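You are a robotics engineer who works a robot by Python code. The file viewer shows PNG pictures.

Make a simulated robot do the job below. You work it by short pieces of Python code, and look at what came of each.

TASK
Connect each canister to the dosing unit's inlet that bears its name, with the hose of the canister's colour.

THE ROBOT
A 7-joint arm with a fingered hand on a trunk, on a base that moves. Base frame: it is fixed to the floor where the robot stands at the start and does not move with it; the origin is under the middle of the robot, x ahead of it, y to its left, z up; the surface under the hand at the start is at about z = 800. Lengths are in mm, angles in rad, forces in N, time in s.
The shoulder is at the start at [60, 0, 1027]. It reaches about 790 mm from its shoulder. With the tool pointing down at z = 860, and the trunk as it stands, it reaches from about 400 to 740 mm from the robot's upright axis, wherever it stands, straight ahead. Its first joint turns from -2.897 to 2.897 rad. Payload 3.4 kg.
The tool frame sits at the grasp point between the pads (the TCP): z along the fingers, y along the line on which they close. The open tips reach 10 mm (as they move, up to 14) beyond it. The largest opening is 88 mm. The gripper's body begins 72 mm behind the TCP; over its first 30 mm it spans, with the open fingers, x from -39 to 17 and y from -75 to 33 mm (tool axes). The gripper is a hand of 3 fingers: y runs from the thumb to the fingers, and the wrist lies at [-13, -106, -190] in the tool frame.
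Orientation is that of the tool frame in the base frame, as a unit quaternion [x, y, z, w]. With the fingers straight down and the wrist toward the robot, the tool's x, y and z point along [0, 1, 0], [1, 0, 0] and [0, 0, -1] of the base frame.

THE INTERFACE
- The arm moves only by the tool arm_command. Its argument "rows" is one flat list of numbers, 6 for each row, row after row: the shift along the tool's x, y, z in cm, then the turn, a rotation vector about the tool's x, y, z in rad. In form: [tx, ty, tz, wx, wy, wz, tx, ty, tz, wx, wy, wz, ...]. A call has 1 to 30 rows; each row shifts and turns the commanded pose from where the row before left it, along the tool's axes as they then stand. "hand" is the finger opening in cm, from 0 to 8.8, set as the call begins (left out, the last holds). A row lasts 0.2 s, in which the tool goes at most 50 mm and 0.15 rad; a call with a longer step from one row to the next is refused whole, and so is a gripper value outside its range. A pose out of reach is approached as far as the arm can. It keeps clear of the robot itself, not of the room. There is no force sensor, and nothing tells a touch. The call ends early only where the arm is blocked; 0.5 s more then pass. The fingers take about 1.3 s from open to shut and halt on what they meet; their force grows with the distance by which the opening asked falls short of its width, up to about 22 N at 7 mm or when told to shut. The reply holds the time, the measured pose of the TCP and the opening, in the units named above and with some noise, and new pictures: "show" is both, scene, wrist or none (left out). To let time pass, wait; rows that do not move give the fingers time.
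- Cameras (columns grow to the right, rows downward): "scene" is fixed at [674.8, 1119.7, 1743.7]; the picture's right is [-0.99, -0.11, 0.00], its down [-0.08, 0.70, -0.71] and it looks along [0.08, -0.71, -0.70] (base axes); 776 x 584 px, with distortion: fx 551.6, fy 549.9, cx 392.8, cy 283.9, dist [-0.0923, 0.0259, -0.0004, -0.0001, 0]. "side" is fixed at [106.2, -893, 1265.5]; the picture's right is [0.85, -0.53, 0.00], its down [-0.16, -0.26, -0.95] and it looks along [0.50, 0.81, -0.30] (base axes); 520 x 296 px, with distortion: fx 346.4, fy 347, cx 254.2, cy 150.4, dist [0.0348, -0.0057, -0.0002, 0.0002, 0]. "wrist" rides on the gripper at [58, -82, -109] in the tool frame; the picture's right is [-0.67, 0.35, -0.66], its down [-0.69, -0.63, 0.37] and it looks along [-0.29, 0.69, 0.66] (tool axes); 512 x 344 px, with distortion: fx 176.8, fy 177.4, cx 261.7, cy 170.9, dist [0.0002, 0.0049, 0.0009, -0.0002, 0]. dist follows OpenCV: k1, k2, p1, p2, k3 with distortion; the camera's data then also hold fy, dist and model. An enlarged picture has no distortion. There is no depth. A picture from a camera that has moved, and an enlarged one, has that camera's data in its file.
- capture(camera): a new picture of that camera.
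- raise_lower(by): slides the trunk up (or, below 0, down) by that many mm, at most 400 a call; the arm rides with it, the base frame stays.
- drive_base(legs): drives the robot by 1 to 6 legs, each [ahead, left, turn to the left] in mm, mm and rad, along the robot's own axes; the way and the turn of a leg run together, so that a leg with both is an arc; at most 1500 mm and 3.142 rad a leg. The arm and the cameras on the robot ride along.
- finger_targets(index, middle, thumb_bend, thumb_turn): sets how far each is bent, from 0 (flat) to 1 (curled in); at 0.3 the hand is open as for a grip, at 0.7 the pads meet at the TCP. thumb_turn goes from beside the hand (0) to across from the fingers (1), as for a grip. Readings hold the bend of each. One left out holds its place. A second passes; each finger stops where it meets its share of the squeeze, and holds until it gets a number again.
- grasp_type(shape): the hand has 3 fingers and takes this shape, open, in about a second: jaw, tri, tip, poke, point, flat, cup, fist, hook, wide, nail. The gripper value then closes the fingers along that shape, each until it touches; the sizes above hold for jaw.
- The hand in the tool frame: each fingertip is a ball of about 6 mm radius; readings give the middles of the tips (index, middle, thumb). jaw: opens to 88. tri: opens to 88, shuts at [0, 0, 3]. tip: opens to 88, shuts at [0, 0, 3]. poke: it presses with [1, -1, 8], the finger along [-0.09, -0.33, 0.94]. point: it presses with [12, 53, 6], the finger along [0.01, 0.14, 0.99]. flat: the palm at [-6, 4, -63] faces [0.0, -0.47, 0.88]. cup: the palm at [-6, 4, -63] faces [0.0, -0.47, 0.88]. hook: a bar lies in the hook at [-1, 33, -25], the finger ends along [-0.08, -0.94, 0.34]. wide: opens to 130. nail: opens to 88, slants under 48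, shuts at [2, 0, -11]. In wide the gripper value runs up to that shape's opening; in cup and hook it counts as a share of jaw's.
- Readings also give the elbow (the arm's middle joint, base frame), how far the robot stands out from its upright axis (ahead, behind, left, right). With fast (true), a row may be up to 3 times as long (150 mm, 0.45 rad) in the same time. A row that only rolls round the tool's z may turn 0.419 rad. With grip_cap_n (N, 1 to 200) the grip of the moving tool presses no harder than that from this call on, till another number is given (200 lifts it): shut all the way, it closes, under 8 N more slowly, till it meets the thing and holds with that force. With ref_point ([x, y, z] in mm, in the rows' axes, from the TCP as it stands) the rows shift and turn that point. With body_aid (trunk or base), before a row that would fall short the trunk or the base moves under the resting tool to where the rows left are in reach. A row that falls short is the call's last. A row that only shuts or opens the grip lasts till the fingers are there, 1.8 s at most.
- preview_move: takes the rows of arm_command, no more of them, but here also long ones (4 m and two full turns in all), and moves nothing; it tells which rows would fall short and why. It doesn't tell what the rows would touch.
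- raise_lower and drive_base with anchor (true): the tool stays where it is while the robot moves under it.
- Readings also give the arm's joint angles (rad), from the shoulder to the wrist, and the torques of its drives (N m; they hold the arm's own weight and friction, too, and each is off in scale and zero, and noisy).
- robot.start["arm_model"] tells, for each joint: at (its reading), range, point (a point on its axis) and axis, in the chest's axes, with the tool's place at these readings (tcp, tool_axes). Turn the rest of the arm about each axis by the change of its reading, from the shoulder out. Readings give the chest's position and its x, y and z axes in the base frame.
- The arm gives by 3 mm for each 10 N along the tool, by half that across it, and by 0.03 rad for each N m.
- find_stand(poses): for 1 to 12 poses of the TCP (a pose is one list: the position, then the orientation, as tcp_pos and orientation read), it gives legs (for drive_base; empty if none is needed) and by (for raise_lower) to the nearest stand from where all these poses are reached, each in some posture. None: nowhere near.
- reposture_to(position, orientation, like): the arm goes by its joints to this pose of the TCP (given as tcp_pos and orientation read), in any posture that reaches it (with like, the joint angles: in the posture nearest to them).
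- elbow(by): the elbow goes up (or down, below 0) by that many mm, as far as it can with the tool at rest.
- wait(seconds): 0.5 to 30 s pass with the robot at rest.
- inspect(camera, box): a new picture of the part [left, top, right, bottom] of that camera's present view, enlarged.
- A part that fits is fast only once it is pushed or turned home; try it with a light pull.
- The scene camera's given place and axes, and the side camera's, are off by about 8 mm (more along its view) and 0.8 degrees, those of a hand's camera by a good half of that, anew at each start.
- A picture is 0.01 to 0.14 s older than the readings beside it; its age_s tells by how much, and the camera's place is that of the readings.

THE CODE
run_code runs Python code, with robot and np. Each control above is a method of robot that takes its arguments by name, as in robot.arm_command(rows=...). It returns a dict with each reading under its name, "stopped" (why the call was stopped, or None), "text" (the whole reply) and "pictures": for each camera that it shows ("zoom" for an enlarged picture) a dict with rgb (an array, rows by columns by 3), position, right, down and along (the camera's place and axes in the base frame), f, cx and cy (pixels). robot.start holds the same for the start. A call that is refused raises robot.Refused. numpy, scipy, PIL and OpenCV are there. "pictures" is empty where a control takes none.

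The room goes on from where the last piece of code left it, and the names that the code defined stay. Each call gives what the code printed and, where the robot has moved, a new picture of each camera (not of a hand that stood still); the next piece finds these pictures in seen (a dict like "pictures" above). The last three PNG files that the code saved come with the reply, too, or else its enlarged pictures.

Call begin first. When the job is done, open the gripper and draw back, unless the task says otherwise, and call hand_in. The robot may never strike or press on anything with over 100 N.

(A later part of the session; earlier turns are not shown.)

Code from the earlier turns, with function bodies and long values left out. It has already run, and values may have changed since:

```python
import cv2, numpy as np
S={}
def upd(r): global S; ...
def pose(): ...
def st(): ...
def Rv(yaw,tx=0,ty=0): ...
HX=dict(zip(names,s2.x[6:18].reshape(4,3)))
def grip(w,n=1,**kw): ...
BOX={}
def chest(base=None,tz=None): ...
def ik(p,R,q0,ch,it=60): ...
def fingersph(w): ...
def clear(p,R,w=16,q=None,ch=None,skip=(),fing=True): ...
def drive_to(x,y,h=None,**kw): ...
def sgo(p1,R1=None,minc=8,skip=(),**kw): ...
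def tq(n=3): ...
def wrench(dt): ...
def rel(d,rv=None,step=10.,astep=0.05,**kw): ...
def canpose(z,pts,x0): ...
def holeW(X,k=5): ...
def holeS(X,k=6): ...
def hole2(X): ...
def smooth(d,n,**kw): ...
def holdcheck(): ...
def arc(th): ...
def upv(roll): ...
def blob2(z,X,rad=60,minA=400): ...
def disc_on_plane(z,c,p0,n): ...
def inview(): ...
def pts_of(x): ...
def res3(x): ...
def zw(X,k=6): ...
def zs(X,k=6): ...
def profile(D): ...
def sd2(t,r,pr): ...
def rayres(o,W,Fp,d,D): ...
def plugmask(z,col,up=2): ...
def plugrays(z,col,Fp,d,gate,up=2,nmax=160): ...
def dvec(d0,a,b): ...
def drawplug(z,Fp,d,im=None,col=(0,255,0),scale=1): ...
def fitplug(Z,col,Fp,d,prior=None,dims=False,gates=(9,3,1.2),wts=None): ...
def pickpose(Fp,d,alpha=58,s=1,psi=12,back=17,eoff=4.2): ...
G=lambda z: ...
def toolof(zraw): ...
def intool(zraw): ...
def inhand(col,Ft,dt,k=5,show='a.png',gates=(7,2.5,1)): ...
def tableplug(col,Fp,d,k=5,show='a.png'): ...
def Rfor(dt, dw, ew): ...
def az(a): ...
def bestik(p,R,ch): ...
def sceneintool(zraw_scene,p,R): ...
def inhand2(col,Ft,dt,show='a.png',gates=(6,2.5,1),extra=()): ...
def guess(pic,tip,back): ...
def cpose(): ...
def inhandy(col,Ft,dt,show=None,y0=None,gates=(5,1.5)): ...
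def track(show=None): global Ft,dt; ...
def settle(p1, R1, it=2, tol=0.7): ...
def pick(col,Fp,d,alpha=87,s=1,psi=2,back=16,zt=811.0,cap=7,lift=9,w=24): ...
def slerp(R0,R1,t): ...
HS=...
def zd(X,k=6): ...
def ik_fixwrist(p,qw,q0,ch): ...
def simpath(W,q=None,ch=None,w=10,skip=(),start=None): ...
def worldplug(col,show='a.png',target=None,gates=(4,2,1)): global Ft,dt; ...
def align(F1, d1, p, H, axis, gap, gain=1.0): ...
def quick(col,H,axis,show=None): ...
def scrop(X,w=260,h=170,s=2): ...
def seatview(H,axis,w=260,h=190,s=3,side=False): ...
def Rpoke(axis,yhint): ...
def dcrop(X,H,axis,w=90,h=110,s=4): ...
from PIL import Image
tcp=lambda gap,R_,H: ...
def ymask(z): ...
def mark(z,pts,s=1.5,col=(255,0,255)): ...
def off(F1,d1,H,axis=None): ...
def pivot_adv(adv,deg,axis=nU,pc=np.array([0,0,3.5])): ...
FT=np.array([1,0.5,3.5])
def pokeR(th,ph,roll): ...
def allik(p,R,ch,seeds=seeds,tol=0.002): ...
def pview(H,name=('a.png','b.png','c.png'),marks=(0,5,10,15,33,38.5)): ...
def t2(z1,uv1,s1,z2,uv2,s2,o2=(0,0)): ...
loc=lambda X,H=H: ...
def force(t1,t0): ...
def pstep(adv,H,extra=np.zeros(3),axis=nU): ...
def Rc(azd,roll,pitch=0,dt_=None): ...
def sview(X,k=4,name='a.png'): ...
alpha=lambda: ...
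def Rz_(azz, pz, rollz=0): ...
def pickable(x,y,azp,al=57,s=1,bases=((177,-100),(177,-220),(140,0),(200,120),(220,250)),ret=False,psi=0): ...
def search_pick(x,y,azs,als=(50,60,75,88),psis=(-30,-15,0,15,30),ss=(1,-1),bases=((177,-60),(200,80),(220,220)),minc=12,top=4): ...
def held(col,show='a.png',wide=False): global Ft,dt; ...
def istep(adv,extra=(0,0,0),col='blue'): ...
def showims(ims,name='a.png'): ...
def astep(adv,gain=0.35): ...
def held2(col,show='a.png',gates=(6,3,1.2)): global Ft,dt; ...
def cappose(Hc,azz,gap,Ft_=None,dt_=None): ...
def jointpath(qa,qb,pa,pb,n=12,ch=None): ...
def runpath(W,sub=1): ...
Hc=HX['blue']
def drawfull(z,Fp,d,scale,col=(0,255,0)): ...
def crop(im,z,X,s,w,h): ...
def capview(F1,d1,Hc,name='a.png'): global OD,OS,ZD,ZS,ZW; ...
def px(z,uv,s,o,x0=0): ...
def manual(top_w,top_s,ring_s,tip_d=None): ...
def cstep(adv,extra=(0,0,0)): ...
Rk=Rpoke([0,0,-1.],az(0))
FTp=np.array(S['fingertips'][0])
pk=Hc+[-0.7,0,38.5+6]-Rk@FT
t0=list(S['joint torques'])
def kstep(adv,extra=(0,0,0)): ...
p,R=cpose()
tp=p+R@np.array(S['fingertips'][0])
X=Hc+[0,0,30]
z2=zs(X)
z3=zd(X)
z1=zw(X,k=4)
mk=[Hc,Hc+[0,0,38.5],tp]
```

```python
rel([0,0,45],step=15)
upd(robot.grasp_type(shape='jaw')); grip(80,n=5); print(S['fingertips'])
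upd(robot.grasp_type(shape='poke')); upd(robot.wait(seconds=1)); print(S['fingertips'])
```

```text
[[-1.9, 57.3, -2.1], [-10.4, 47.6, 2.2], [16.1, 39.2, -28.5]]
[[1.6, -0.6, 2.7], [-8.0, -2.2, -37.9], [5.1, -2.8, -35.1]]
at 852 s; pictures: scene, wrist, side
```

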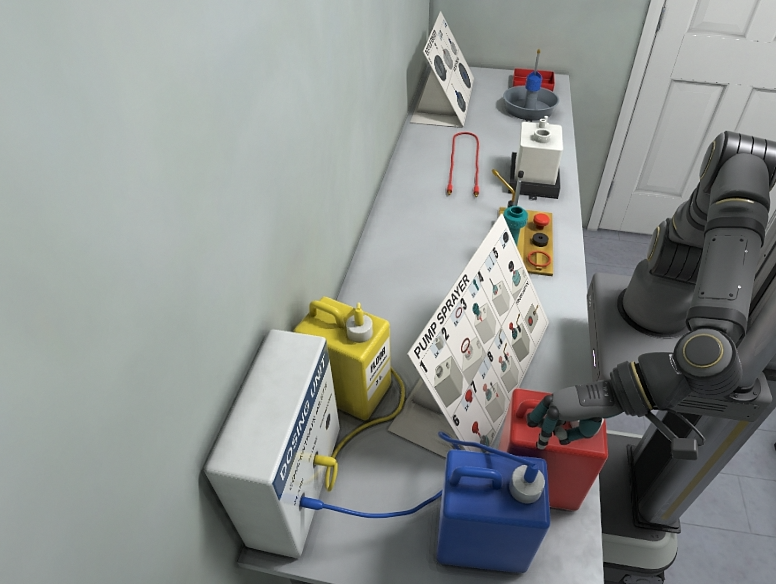

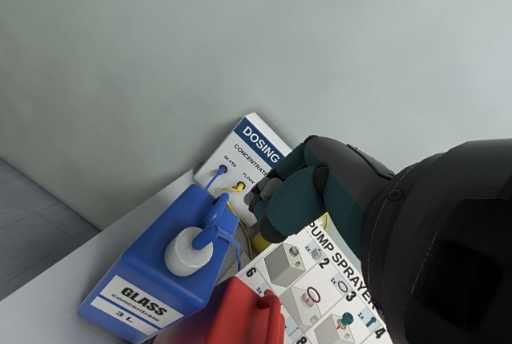

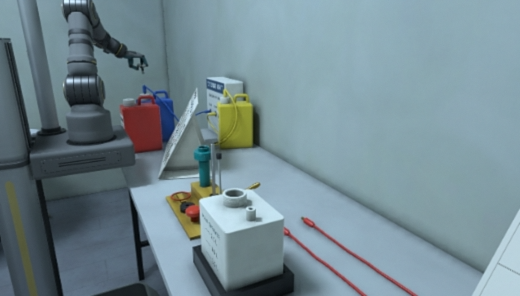

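```python
sgo(pk+[0,0,7],Rk,step=10,skip=('blue_cap',)); settle(pk+[0,0,6],Rk)
p,R=cpose(); tp=p+R@np.array(S['fingertips'][0]); print(tp-Hc)
X=Hc+[0,0,30]; z2=zs(X); z3=zd(X); z1=zw(X,k=4); mk=[Hc,Hc+[0,0,38.5],tp]
Image.fromarray(np.hstack([mark(z1,mk,1.5)[:516,100:620],mark(z2,mk,2)[326:842,516:1036],mark(z3,mk,5)[482:998,1040:1560]])).save('a.png')
```

```text
path clearance (45, 'blue_handle', 'f1', np.float64(1.0)) ik 0.0002 [-1.4   0.35 -0.07  1.73  1.99 -0.96 -1.2 ]
[-1.95  -0.047 50.737]
at 854 s; pictures: scene, wrist, side, a.png
```

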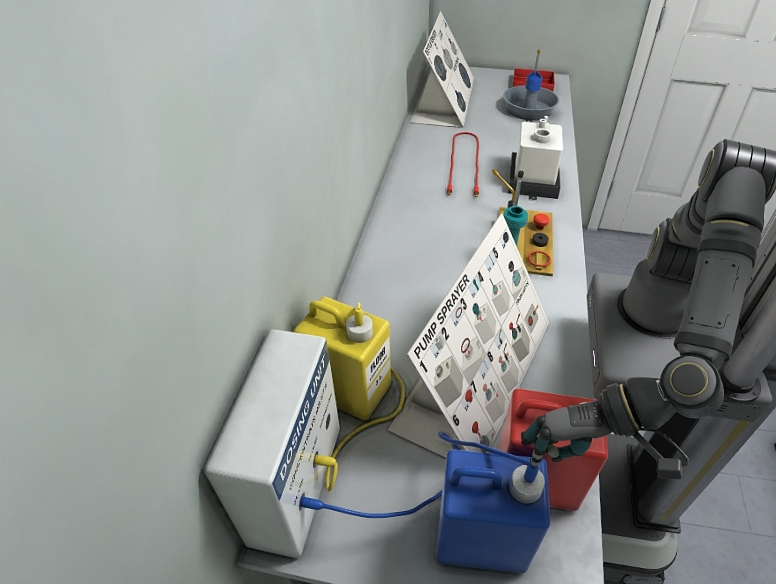

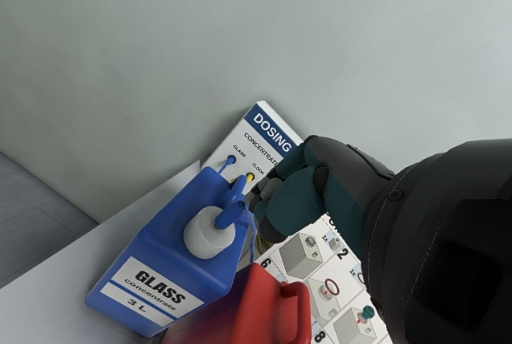

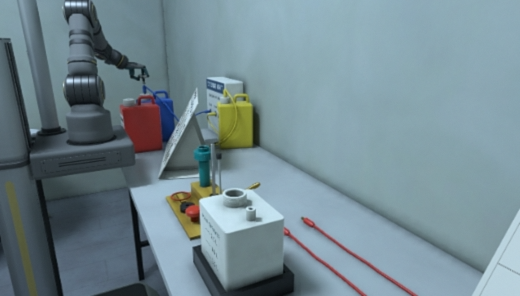

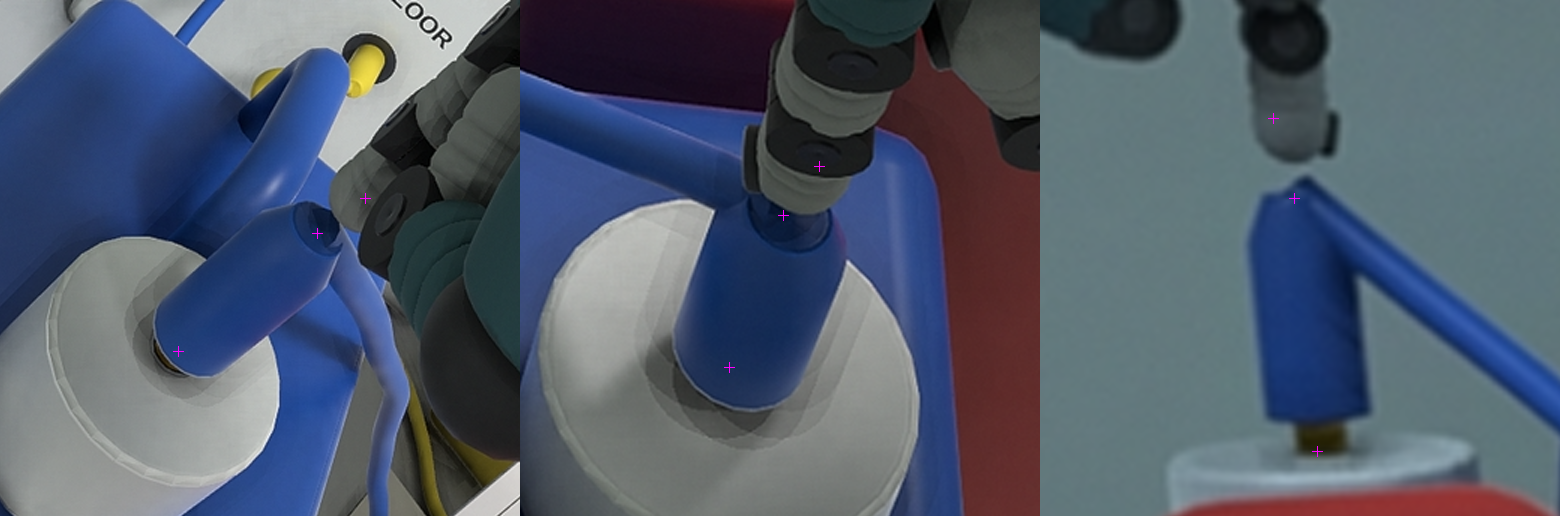

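```python
t0=list(S['joint torques'])
ims=[kstep(5,[-0.5,0,0]),kstep(2.5),kstep(2.5),kstep(2.5),kstep(2.5),kstep(2.5)]; showims(ims)
```

```text
tip [-0.7  1.7 47.4] [2.2, 0.8, 3.3] force [-1.  -1.2 -2.3]
tip [-0.8  0.1 46.1] [2.2, 0.8, 3.3] force [-2.2 -2.8 -3.5]
tip [-0.7  1.3 43.9] [2.2, 0.8, 3.3] force [-3.1 -4.  -6.4]
tip [-2.  -0.  43.6] [2.2, 0.8, 3.3] force [-4.5 -4.6 -8.3]
tip [-2.2  0.8 40. ] [2.2, 0.8, 3.3] force [-3.9 -5.  -7.4]
tip [-2.8 -0.5 38.9] [2.2, 0.3, 3.9] force [-6.  -6.9 -8.7]
at 858 s; pictures: scene, wrist, side, a.png
```

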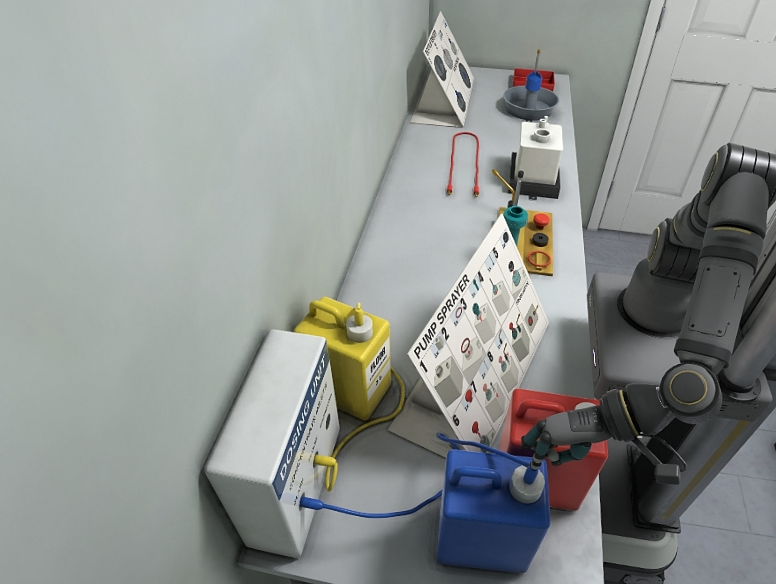

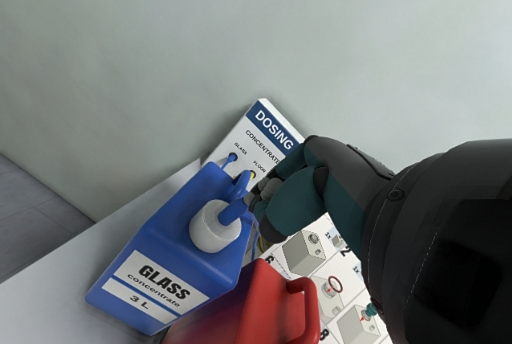

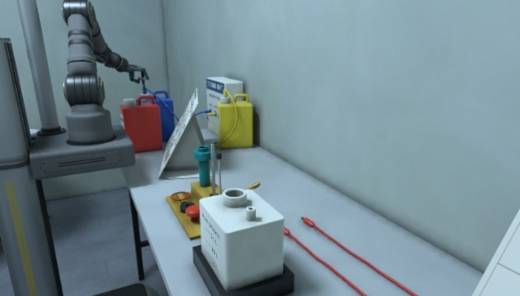

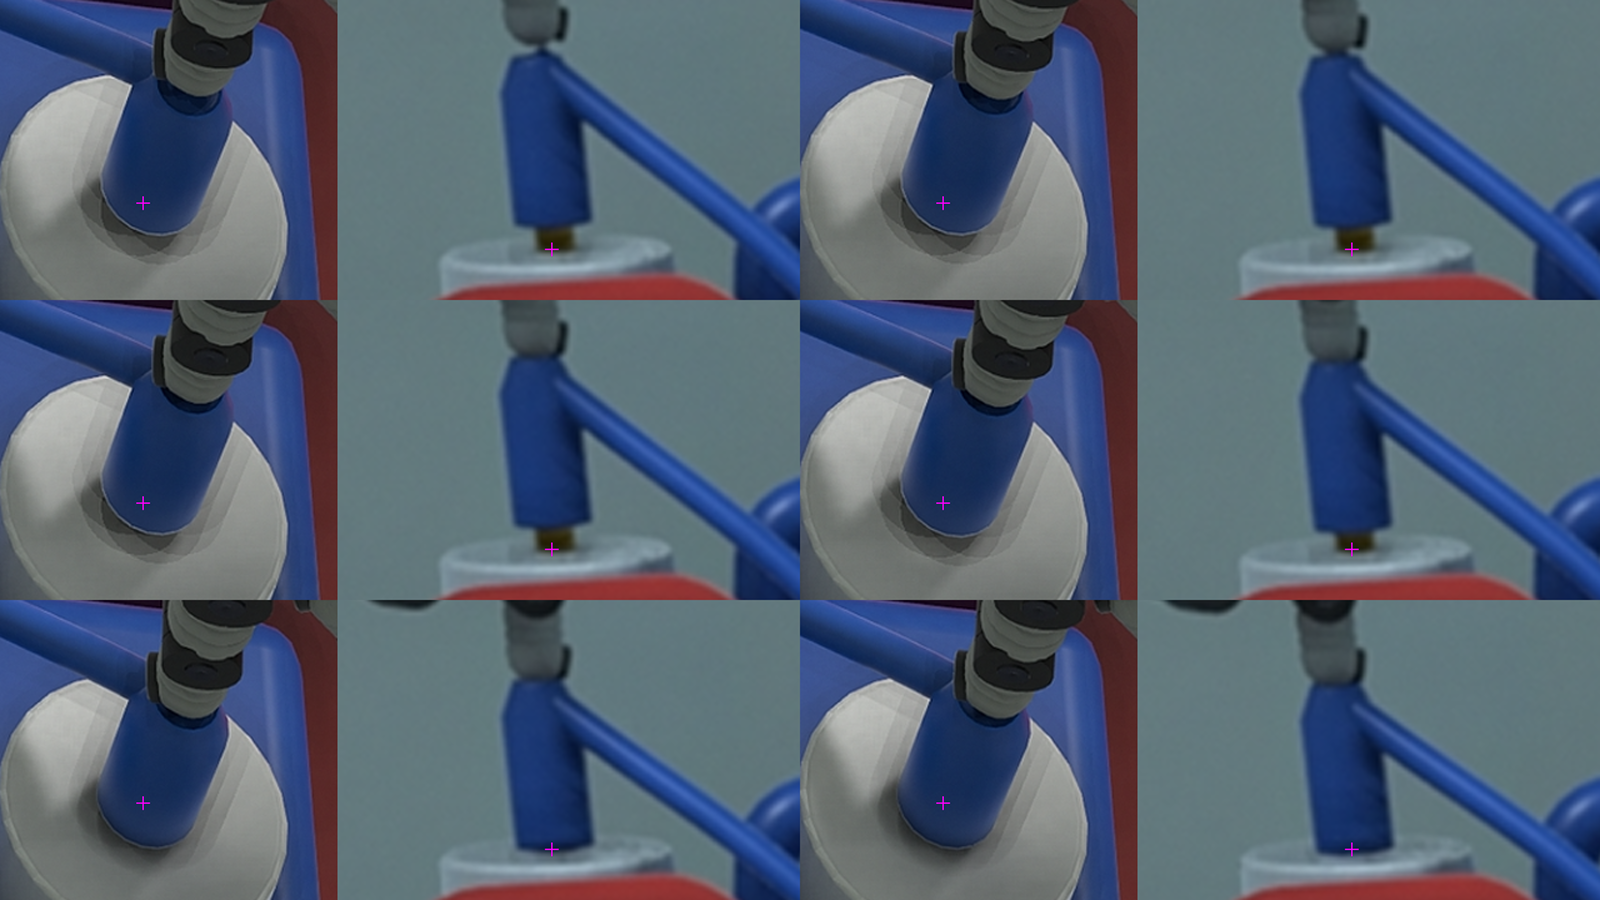

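```python
ims=[kstep(2,[1.2,1.2,0]),kstep(2,[1.0,1.0,0]),kstep(2,[0.5,0.5,0])]
rel([0,0,20],step=5); ims.append(kstep(-20)); showims(ims)
```

```text
tip [-0.8  0.4 39.8] [2.1, -0.5, 1.7] force [ -6.6  -7.6 -10.1]
tip [-0.4  0.5 39.7] [2.1, -0.5, 1.7] force [ -6.9  -4.7 -13.5]
tip [ 0.4  0.2 39.5] [2.1, -0.5, 1.7] force [ -6.2  -4.7 -16.4]
tip [-0.1  2.4 68.4] [1.7, -0.6, 2.0] force [1.3 0.5 0. ]
at 864 s; pictures: scene, wrist, side, a.png
```

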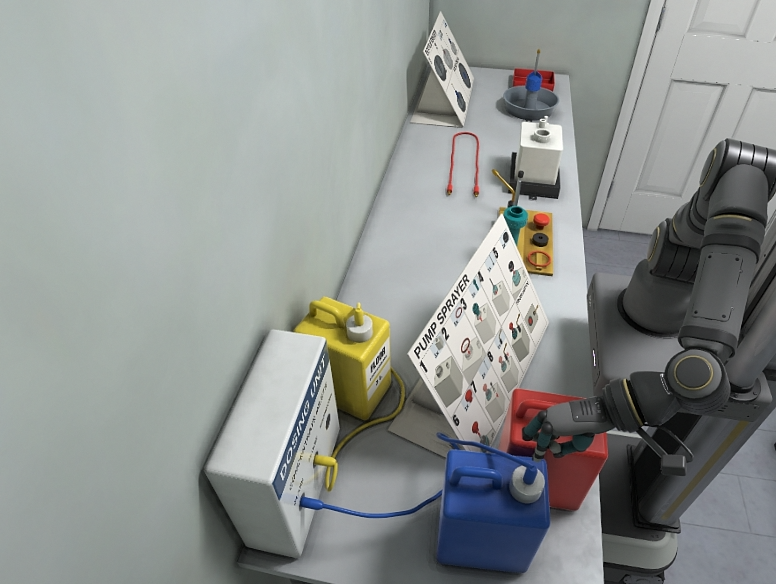

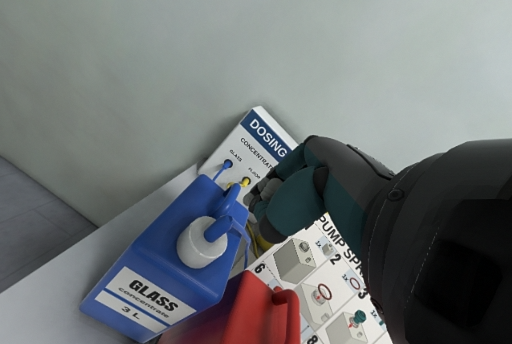

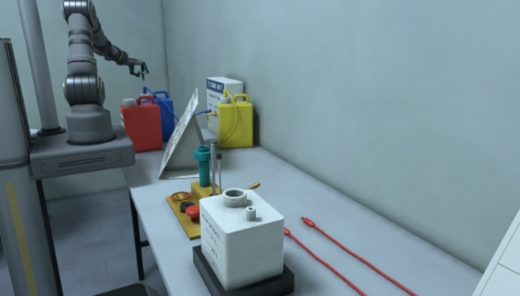

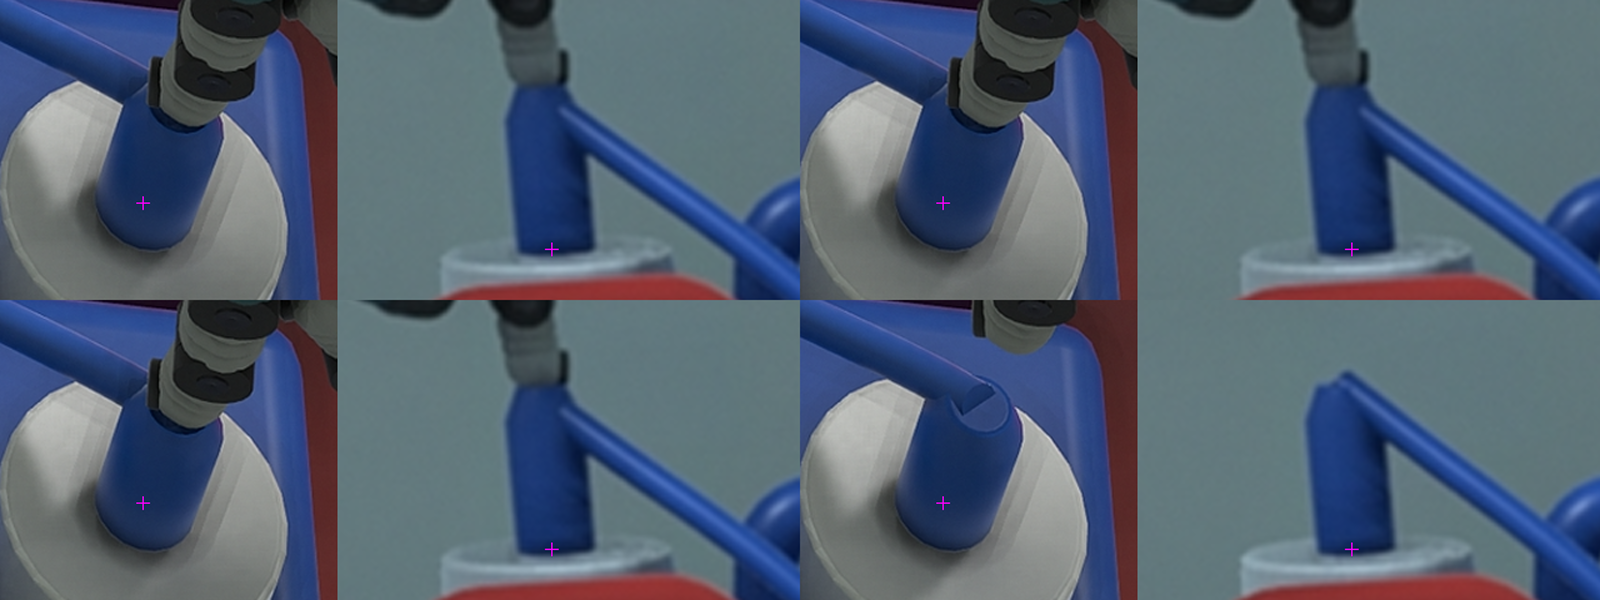

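```python
BOX['bplug']=(HX['blue']+[0,0,18],np.eye(3),np.array([9,9,19.]))
rel([0,0,90],step=25); upd(robot.grasp_type(shape='jaw')); grip(80,n=4); print(S['fingertips'])
upd(robot.grasp_type(shape='tip')); grip(26,n=3); print(S['fingertips'])
qa=np.array(S['joint angles']); pa,Ra=pose(); pb=np.array([700,420,1200.]); qb,e=ik(pb,Rv(0),[-0.3,0.2,-0.2,1.5,0.2,0.8,0.0],chest()); print(np.round(qa,2),np.round(qb,2),e)
# stay on the same branch first, then cross straight
qm=qa.copy(); qm[:4]=qb[:4]; qm[4]=0.6; qm[5]=-0.35; qm[6]=0.0; pm=np.array([720,470,1330.])
WA=jointpath(qa,qm,pa,pm,n=16); qb2=qb.copy(); qb2[4]=0.6; qb2[6]=0; WB=jointpath(WA[-1][2],qb2,pm,pb,n=16)
q=qa.copy()
for i,(p_,R_,qj) in enumerate(WA+WB):
    q,e=ik(p_,R_,q,chest())
    if i%4==3: print(np.round(qj,2),np.round(q,2),clear(p_,R_,w=26,q=q)[0])
```

```text
[[5.6, 46.0, 3.1], [-8.7, 46.3, 3.1], [0.2, -47.3, 1.7]]
[[-0.2, 17.7, 2.7], [-7.8, -2.7, -40.2], [-0.4, -19.5, 2.5]]
[-1.37  0.27 -0.04  1.49  2.14 -1.12 -1.53] [-0.49  0.06 -0.2   1.57 -0.14  0.89  0.26] 0.0008420965391866006
[-1.29 -0.01 -0.08  1.89  1.75 -0.93 -1.15] [-1.34 -0.01 -0.13  1.89  1.75 -0.93 -1.15] (154, 'bplug', 'f2')
[-1.1  -0.21 -0.12  2.11  1.37 -0.74 -0.77] [-1.23 -0.21 -0.23  2.11  1.36 -0.76 -0.77] (205, 'sign', 'f2')
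[-0.86 -0.28 -0.16  2.15  0.98 -0.54 -0.38] [-1.14 -0.31 -0.4   2.15  0.99 -0.6  -0.46] (214, 'sign', 'f2')
[-0.62 -0.25 -0.2   2.05  0.6  -0.35  0.  ] [-1.1  -0.31 -0.61  2.05  0.74 -0.43 -0.26] (196, 'wall', 'f4')
[-0.52 -0.26 -0.2   2.02  0.6  -0.04  0.  ] [-0.8  -0.28 -0.44  2.02  1.17 -0.1  -0.63] (195, 'wall', 'f4')
[-0.42 -0.21 -0.2   1.94  0.6   0.27  0.  ] [ 0.08 -0.21  0.22  1.94  0.88  0.33 -0.22] (188, 'sign', 'f2')
[-0.32 -0.1  -0.2   1.82  0.6   0.58  0.  ] [ 0.16 -0.1   0.24  1.82  0.69  0.6  -0.06] (160, 'sign', 'f2')
[-0.23  0.06 -0.2   1.66  0.6   0.89  0.  ] [0.18 0.06 0.23 1.66 0.56 0.88 0.02] (132, 'sign', 'f2')
at 870 s; pictures: scene, wrist, side
```

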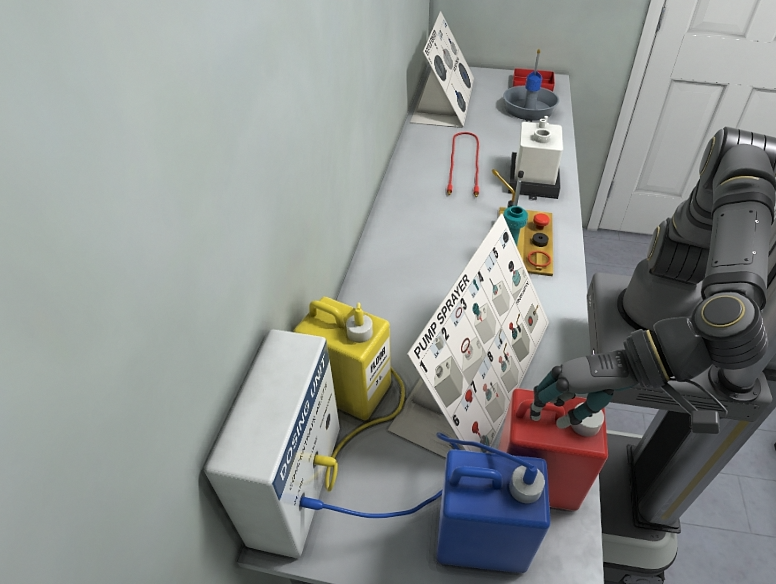

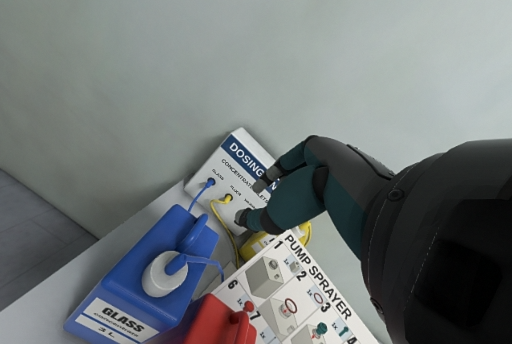

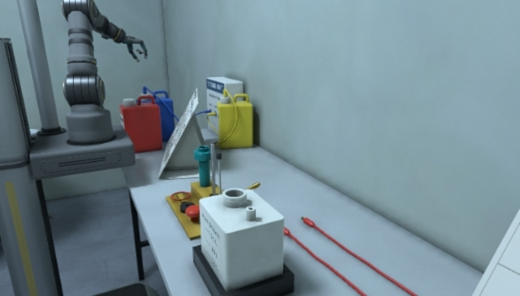

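```python
import inspect as _i
upd(robot.wait(seconds=0.5))
print(S['text'] if 'text' in S else S)
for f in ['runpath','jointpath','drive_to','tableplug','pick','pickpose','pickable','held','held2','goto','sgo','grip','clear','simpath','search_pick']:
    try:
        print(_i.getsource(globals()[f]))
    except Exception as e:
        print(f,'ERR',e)
```

```text
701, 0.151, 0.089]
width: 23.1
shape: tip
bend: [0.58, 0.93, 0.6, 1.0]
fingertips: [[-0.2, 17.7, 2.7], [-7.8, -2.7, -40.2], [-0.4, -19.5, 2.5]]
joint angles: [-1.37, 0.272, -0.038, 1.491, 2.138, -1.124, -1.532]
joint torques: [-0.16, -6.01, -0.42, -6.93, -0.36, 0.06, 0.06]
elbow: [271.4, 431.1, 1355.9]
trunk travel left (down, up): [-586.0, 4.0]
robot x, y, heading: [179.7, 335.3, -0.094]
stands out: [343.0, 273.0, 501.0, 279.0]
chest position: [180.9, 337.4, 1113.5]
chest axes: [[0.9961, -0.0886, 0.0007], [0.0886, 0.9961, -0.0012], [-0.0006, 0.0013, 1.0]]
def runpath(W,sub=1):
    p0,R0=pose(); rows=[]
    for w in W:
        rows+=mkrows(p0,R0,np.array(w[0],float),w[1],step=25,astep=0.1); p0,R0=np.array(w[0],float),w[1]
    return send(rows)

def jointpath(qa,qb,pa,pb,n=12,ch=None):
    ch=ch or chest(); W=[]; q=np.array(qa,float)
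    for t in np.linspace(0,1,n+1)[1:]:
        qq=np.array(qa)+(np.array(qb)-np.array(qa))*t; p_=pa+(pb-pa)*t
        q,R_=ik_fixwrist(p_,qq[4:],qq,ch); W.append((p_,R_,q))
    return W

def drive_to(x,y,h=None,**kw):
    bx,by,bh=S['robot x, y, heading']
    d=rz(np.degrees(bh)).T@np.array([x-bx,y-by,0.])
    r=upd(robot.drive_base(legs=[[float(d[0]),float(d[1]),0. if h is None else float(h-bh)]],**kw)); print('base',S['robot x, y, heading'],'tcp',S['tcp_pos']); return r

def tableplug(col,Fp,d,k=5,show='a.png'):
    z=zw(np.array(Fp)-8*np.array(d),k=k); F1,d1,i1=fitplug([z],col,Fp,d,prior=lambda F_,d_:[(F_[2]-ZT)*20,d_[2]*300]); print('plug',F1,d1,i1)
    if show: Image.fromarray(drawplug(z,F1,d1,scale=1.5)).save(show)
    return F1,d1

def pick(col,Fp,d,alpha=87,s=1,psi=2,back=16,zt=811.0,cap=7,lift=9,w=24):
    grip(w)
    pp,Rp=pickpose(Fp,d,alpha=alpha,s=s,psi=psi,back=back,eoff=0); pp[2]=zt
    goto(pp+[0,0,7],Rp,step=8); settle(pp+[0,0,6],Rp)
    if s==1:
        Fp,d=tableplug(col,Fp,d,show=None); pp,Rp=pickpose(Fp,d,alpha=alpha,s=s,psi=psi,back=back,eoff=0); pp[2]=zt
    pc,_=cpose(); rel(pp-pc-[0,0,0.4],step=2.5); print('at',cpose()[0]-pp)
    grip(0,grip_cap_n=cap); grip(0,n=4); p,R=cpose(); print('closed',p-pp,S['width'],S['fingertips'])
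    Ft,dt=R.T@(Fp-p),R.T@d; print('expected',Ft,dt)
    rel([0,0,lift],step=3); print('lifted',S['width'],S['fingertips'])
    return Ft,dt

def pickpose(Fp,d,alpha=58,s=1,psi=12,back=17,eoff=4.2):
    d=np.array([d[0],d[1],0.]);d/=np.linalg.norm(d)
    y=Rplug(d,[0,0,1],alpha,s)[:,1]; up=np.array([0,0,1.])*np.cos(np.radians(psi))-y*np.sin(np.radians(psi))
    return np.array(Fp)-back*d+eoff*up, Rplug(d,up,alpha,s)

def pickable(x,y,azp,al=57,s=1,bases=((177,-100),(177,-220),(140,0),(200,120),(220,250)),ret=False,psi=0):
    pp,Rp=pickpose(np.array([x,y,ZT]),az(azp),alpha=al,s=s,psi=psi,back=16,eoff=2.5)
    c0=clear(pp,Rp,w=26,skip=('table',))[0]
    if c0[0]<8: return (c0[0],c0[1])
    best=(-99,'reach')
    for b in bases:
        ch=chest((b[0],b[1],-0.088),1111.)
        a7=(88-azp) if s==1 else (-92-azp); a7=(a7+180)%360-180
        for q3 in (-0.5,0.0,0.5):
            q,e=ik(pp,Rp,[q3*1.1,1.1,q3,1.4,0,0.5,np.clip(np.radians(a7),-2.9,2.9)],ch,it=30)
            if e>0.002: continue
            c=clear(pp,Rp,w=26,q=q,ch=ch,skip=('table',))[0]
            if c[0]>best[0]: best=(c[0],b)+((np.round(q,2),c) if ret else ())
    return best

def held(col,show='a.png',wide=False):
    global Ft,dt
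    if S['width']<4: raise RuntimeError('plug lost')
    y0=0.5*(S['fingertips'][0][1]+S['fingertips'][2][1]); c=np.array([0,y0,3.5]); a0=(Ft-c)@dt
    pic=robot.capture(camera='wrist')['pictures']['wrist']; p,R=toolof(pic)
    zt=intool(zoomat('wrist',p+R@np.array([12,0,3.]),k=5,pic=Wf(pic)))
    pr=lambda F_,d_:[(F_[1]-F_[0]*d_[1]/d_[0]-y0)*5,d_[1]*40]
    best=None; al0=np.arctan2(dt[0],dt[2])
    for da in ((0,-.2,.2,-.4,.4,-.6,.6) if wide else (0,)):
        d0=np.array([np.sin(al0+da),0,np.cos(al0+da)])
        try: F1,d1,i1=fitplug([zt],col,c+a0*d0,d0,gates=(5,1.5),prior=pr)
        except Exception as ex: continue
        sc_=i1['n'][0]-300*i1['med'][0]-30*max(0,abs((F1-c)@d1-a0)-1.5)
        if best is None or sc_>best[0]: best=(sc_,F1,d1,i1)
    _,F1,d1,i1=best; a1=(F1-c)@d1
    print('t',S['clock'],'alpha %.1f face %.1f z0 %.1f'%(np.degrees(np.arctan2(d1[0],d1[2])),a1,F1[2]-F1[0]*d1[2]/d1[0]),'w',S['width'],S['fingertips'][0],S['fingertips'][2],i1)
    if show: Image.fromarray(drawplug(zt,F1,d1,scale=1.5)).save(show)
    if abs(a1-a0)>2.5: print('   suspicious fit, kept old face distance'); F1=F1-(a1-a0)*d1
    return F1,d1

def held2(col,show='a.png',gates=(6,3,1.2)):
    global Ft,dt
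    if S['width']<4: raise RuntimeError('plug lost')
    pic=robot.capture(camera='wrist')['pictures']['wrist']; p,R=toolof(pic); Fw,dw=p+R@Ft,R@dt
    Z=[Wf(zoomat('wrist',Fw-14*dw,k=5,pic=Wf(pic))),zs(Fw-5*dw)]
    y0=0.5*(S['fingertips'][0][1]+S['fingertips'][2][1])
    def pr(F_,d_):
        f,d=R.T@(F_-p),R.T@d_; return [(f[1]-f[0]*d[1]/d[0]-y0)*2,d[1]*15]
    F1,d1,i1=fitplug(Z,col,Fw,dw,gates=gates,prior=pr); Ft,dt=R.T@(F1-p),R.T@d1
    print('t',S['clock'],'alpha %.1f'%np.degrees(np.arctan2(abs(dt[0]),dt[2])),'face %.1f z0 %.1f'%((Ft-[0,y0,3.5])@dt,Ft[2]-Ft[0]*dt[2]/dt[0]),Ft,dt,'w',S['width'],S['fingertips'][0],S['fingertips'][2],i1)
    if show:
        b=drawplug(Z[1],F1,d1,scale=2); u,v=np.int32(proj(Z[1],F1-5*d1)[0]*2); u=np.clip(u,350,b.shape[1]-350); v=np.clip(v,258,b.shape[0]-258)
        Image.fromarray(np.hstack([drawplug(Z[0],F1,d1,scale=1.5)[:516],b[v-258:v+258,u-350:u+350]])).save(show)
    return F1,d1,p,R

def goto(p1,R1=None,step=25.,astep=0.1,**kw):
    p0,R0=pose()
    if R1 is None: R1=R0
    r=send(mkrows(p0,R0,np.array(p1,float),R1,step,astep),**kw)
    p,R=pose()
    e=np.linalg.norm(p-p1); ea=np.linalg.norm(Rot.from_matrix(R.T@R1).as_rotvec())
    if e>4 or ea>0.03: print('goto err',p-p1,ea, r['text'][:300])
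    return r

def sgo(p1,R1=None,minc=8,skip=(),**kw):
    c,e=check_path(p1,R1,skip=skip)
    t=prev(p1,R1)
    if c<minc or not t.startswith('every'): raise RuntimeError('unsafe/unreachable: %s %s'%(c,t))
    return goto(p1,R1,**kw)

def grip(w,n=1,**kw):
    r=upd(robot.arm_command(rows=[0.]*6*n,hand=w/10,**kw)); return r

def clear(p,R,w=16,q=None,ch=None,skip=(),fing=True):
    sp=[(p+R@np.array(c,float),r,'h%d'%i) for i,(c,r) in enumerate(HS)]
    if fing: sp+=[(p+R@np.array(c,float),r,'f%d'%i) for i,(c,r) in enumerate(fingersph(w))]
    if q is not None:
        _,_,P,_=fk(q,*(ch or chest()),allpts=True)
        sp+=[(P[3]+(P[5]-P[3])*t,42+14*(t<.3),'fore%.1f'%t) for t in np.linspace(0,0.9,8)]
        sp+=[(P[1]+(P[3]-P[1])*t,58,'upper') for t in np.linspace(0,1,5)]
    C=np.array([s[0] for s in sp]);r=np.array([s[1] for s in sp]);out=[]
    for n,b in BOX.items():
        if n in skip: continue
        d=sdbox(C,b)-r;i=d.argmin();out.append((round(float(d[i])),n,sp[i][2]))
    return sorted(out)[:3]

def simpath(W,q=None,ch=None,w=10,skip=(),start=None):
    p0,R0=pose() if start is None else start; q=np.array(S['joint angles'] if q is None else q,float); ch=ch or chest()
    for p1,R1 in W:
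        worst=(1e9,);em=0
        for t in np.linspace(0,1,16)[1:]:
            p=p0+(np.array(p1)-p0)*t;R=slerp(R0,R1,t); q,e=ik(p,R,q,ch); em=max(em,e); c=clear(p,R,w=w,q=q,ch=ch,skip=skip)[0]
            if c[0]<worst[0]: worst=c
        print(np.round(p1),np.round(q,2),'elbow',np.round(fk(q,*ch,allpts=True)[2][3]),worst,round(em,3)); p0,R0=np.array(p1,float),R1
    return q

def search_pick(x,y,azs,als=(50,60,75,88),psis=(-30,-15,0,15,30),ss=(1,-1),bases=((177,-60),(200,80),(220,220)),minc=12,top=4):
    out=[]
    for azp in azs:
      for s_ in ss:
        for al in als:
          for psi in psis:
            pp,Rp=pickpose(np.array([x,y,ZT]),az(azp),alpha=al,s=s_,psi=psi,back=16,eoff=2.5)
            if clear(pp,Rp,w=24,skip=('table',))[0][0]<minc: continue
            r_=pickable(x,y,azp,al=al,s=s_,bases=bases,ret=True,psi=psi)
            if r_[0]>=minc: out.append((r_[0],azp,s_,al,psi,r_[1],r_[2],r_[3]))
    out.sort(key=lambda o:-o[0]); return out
at 870 s; pictures: scene, wrist, side
```

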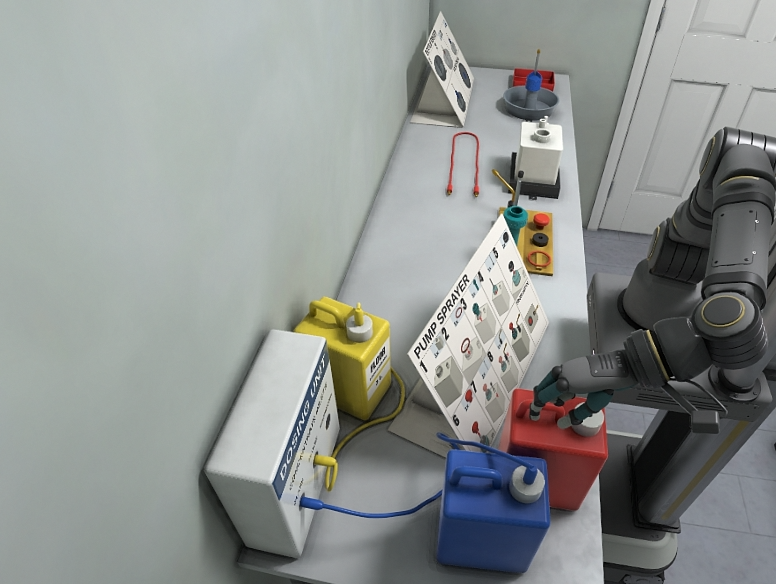

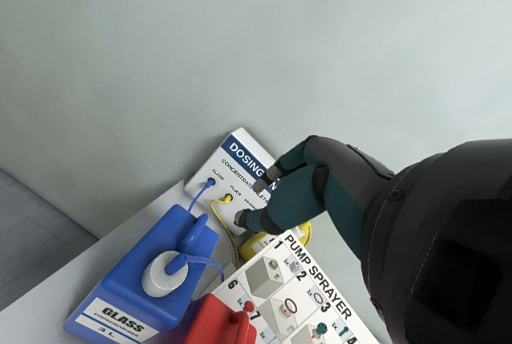

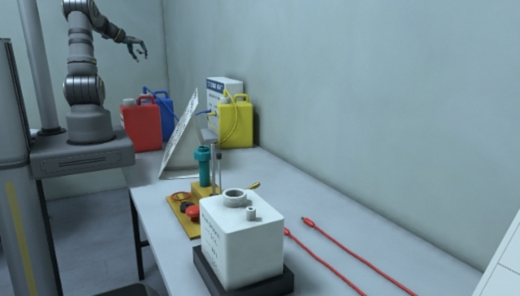

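```python
r=runpath(WA); print(r['stopped'],S['tcp_pos'],S['joint angles'])
qa=np.array(S['joint angles']); qb=qb2.copy(); qb[4]=qa[4]; qb[6]=qa[6]
WB=jointpath(qa,qb,pose()[0],pb,n=16)
for w in WB: print(np.round(w[0]),np.round(w[2],2),clear(w[0],w[1],w=26,q=w[2])[0])
```

```text
None [719.2, 469.5, 1325.9] [-1.11, -0.307, -0.611, 2.054, 0.728, -0.431, -0.243]
[ 718.  466. 1318.] [-1.05 -0.31 -0.59  2.05  0.73 -0.35 -0.24] (196, 'wall', 'f4')
[ 717.  463. 1310.] [-0.99 -0.31 -0.56  2.05  0.73 -0.27 -0.24] (196, 'wall', 'f4')
[ 716.  460. 1302.] [-0.93 -0.3  -0.53  2.04  0.73 -0.18 -0.24] (195, 'wall', 'f4')
[ 714.  457. 1294.] [-0.87 -0.29 -0.51  2.03  0.73 -0.1  -0.24] (195, 'wall', 'f4')
[ 713.  454. 1287.] [-0.81 -0.28 -0.48  2.02  0.73 -0.02 -0.24] (195, 'wall', 'f4')
[ 712.  451. 1279.] [-0.75 -0.26 -0.46  2.    0.73  0.06 -0.24] (195, 'wall', 'f4')
[ 711.  448. 1271.] [-0.69 -0.24 -0.43  1.98  0.73  0.15 -0.24] (192, 'sign', 'f2')
[ 710.  445. 1263.] [-0.64 -0.22 -0.41  1.96  0.73  0.23 -0.24] (185, 'sign', 'f2')
[ 708.  442. 1255.] [-0.58 -0.2  -0.38  1.94  0.73  0.31 -0.24] (178, 'sign', 'f2')
[ 707.  439. 1247.] [-0.52 -0.17 -0.36  1.91  0.73  0.39 -0.24] (171, 'sign', 'f2')
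[ 706.  435. 1239.] [-0.47 -0.14 -0.33  1.88  0.73  0.48 -0.24] (164, 'sign', 'f2')
[ 705.  432. 1231.] [-0.41 -0.11 -0.31  1.84  0.73  0.56 -0.24] (157, 'sign', 'f2')
[ 704.  429. 1224.] [-0.36 -0.07 -0.28  1.8   0.73  0.64 -0.24] (151, 'sign', 'f2')
[ 702.  426. 1216.] [-0.31 -0.03 -0.25  1.76  0.73  0.72 -0.24] (144, 'sign', 'f2')
[ 701.  423. 1208.] [-0.25  0.02 -0.23  1.72  0.73  0.81 -0.24] (137, 'sign', 'f2')
[ 700.  420. 1200.] [-0.21  0.06 -0.2   1.67  0.73  0.89 -0.24] (131, 'sign', 'f2')
at 875 s; pictures: scene, wrist, side
```

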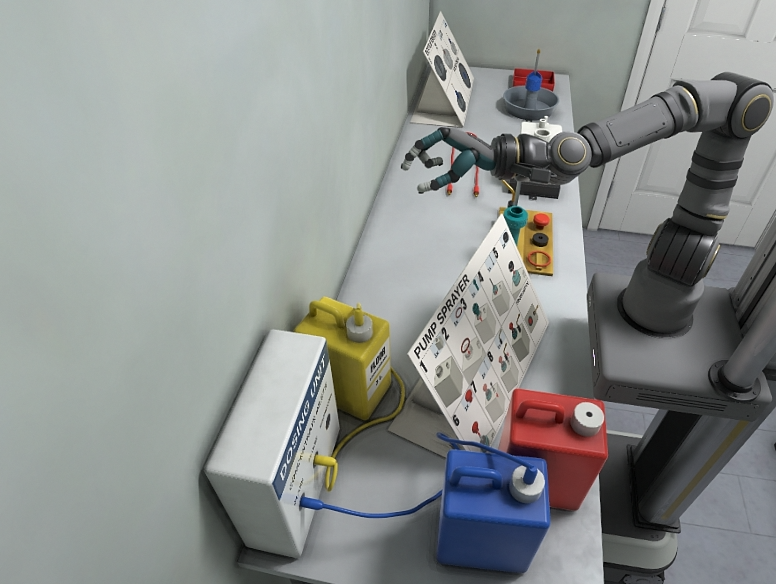

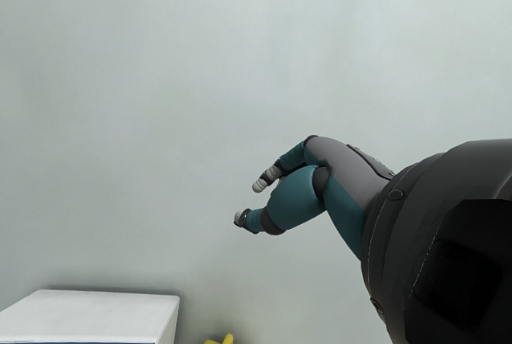

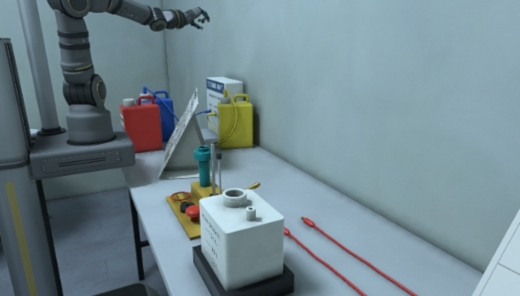

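```python
r=runpath(WB); print(r['stopped'],S['tcp_pos'],S['joint angles'],S['elbow']); print(pose()[1])
z=zs([625,-400,808],k=3); Image.fromarray(z['rgb']).save('a.png')
z2=zd([625,-330,808],k=3); Image.fromarray(z2['rgb']).save('b.png')
```

```text
None [702.6, 418.8, 1201.8] [-0.374, 0.073, -0.387, 1.66, 0.75, 0.902, -0.253] [292.0, 329.0, 1370.0]
[[-0.021  0.999 -0.037]
 [ 0.837  0.038  0.545]
 [ 0.546 -0.02  -0.837]]
at 878 s; pictures: scene, wrist, side, a.png, b.png
```

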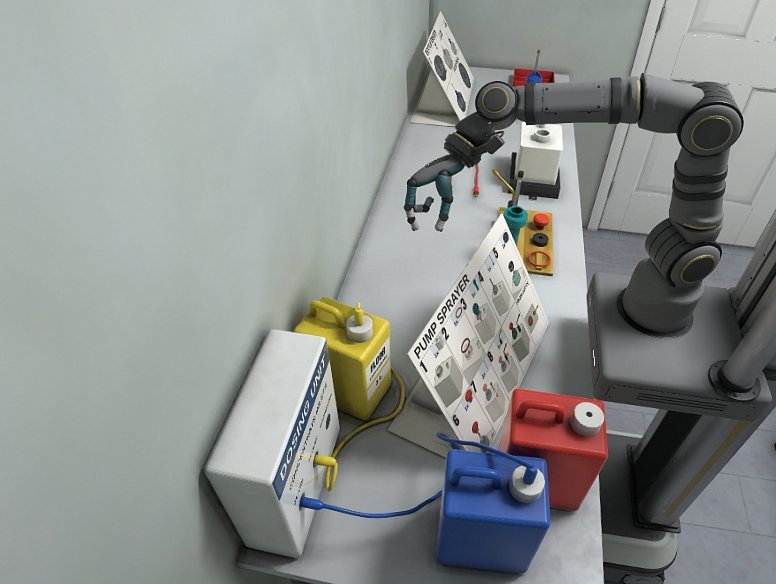

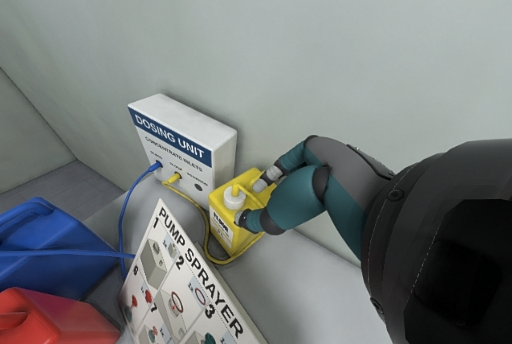

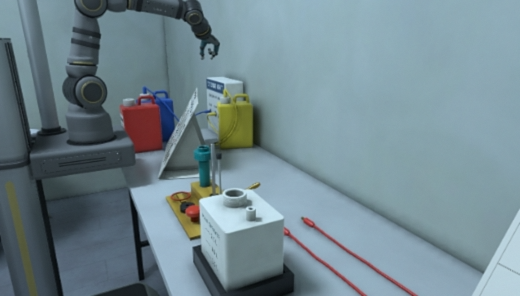

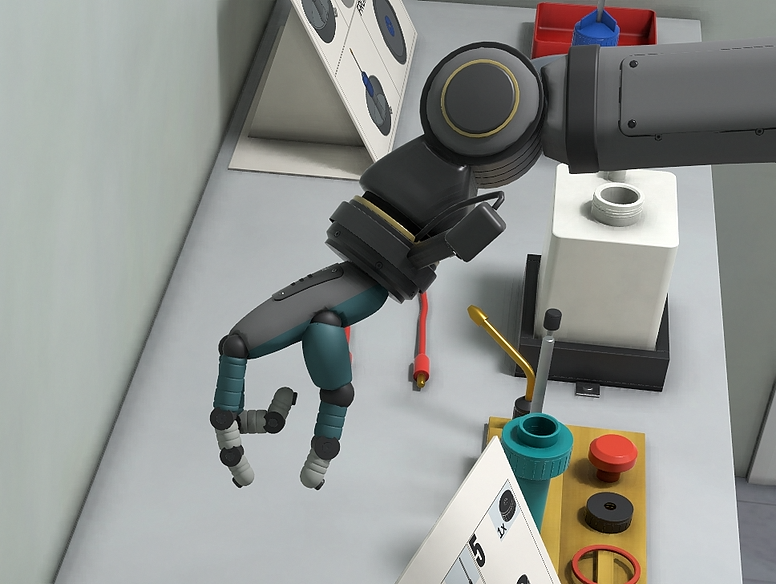

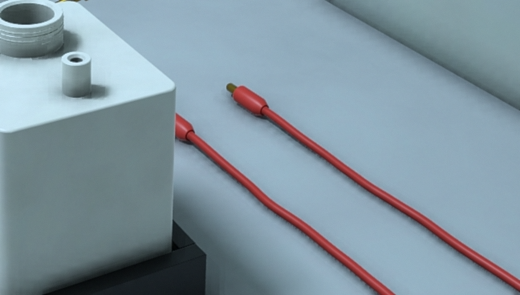

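```python
for b in [(140,-150),(130,-250),(120,-350),(110,-450),(150,-100)]:
    for al in (55,):
        print(b,al,pickable(666,-260,90,al=al,s=1,bases=(b,),ret=True))
# table front edge line
tb=BOX['table']; 
for y in (500,300,0,-200,-400):
    c,Rb,h=tb; print(y, (c[0]-h[0]/np.cos(0.09))+ (y-c[1])*np.tan(0.088))
print(S['stands out'])
```

```text
(140, -150) 55 (-6, (140, -150), array([ 1.15,  1.35,  0.86,  1.54,  0.06,  0.41, -0.81]), (-6, 'tank', 'fore0.8'))
(130, -250) 55 (0, (130, -250), array([ 1.02,  1.32,  0.89,  1.74,  0.04,  0.14, -0.68]), (0, 'tank', 'fore0.8'))
(120, -350) 55 (10, (120, -350), array([ 0.78,  1.29,  0.87,  1.8 ,  0.03, -0.09, -0.49]), (10, 'tank', 'fore0.8'))
(110, -450) 55 (19, (110, -450), array([ 0.43,  1.24,  0.79,  1.74,  0.07, -0.24, -0.27]), (19, 'tank', 'fore0.8'))
(150, -100) 55 (-7, (150, -100), array([ 1.18,  1.36,  0.82,  1.42,  0.1 ,  0.55, -0.88]), (-7, 'tank', 'fore0.8'))
500 342.77268475426695
300 325.12711211659035
0 298.6587531600755
-200 281.0131805223989
-400 263.36760788472236
[554.0, 273.0, 272.0, 279.0]
at 878 s; pictures: none, as the robot has not moved
```

```python
for b in [(130,-250),(120,-350),(110,-450),(60,-450),(100,-520)]:
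    for psi in (-10,-5,0,5,10):
        r_=pickable(666,-260,90,al=57,s=1,bases=(b,),ret=True,psi=psi); print(b,psi,r_[0],r_[2:] )
print(HS)
```

```text
(130, -250) -10 40 (array([ 0.73,  1.11,  0.61,  1.64,  0.46,  0.3 , -0.76]), (40, 'tank', 'fore0.8'))
(130, -250) -5 22 (array([ 0.88,  1.19,  0.76,  1.7 ,  0.27,  0.19, -0.74]), (22, 'tank', 'fore0.8'))
(130, -250) 0 3 (array([ 1.  ,  1.29,  0.87,  1.75,  0.02,  0.11, -0.65]), (3, 'tank', 'fore0.8'))
(130, -250) 5 -15 (array([ 1.09,  1.39,  0.94,  1.79, -0.21,  0.05, -0.57]), (-15, 'tank', 'fore0.8'))
(130, -250) 10 -31 (array([ 1.17,  1.48,  0.99,  1.82, -0.46,  0.  , -0.46]), (-31, 'tank', 'fore0.8'))
(120, -350) -10 45 (array([ 0.53,  1.1 ,  0.64,  1.7 ,  0.54,  0.11, -0.67]), (45, 'tank', 'fore0.8'))
(120, -350) -5 29 (array([ 0.66,  1.18,  0.77,  1.76,  0.15, -0.01, -0.45]), (29, 'tank', 'fore0.8'))
(120, -350) 0 13 (array([ 0.74,  1.25,  0.84,  1.81,  0.02, -0.11, -0.45]), (13, 'tank', 'fore0.8'))
(120, -350) 5 -3 (array([ 0.8 ,  1.31,  0.87,  1.85, -0.17, -0.2 , -0.38]), (-3, 'tank', 'fore0.8'))
(120, -350) 10 -16 (array([ 0.83,  1.34,  0.87,  1.88, -0.39, -0.29, -0.24]), (-16, 'tank', 'fore0.8'))
(110, -450) -10 49 (array([ 0.24,  1.11,  0.6 ,  1.63,  0.57,  0.01, -0.49]), (49, 'tank', 'fore0.8'))
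(110, -450) -5 35 (array([ 0.32,  1.15,  0.68,  1.69,  0.18, -0.12, -0.22]), (35, 'tank', 'fore0.8'))
(110, -450) 0 22 (array([ 0.35,  1.17,  0.71,  1.74,  0.  , -0.24, -0.12]), (22, 'tank', 'fore0.8'))
(110, -450) 5 8 (array([ 0.42,  1.23,  0.77,  1.79, -0.04, -0.35, -0.21]), (8, 'tank', 'fore0.8'))
(110, -450) 10 -4 (array([ 0.41,  1.24,  0.74,  1.82, -0.2 , -0.47, -0.09]), (-4, 'tank', 'fore0.8'))
(60, -450) -10 39 (array([ 0.06,  1.16,  0.42,  1.34,  0.6 ,  0.19, -0.4 ]), (39, 'tank', 'fore0.6'))
(60, -450) -5 25 (array([ 0.19,  1.2 ,  0.59,  1.42,  0.52,  0.04, -0.5 ]), (25, 'tank', 'fore0.8'))
(60, -450) 0 12 (array([ 0.26,  1.24,  0.68,  1.48, -0.01, -0.09, -0.09]), (12, 'tank', 'fore0.8'))
(60, -450) 5 -2 (array([ 0.33,  1.29,  0.74,  1.54, -0.05, -0.21, -0.17]), (-2, 'tank', 'fore0.8'))
(60, -450) 10 -15 (array([ 0.39,  1.35,  0.81,  1.58, -0.11, -0.31, -0.26]), (-15, 'tank', 'fore0.8'))
(100, -520) -10 48 (array([-0.04,  1.11,  0.47,  1.49,  0.56,  0.01, -0.27]), (48, 'tank', 'fore0.8'))
(100, -520) -5 36 (array([ 0.02,  1.13,  0.55,  1.55,  0.22, -0.13, -0.03]), (36, 'tank', 'fore0.8'))
(100, -520) 0 23 (array([ 0.07,  1.16,  0.61,  1.61,  0.16, -0.26, -0.07]), (23, 'tank', 'fore0.8'))
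(100, -520) 5 10 (array([ 0.14,  1.21,  0.68,  1.65,  0.1 , -0.38, -0.14]), (10, 'tank', 'fore0.8'))
(100, -520) 10 -2 (array([ 0.11,  1.21,  0.64,  1.69, -0.04, -0.5 , -0.02]), (-2, 'tank', 'fore0.8'))
[((-8, 25, -72), 20), ((-10, 0, -88), 25), ((-12, -28, -104), 30), ((-13, -52, -124), 37), ((-13, -78, -154), 38), ((-13, -106, -190), 46), ((0, -35, -62), 18), ((62, -93, -119), 24), ((40, -78, -122), 16), ((52, -120, -150), 16)]
at 878 s; pictures: none, as the robot has not moved
```

```python
drive_to(122,-290,-0.09); print(S['joint angles'],S['elbow'])
pic=robot.capture(camera='wrist')['pictures']['wrist']
z=zw([640,-300,808],k=3); Image.fromarray(z['rgb']).save('a.png')
```

```text
base [124.6, -293.5, -0.08] tcp [647.1, -206.8, 1202.1]
[-0.374, 0.073, -0.387, 1.66, 0.75, 0.902, -0.253] [238.7, -297.1, 1370.8]
at 882 s; pictures: scene, wrist, side, a.png
```

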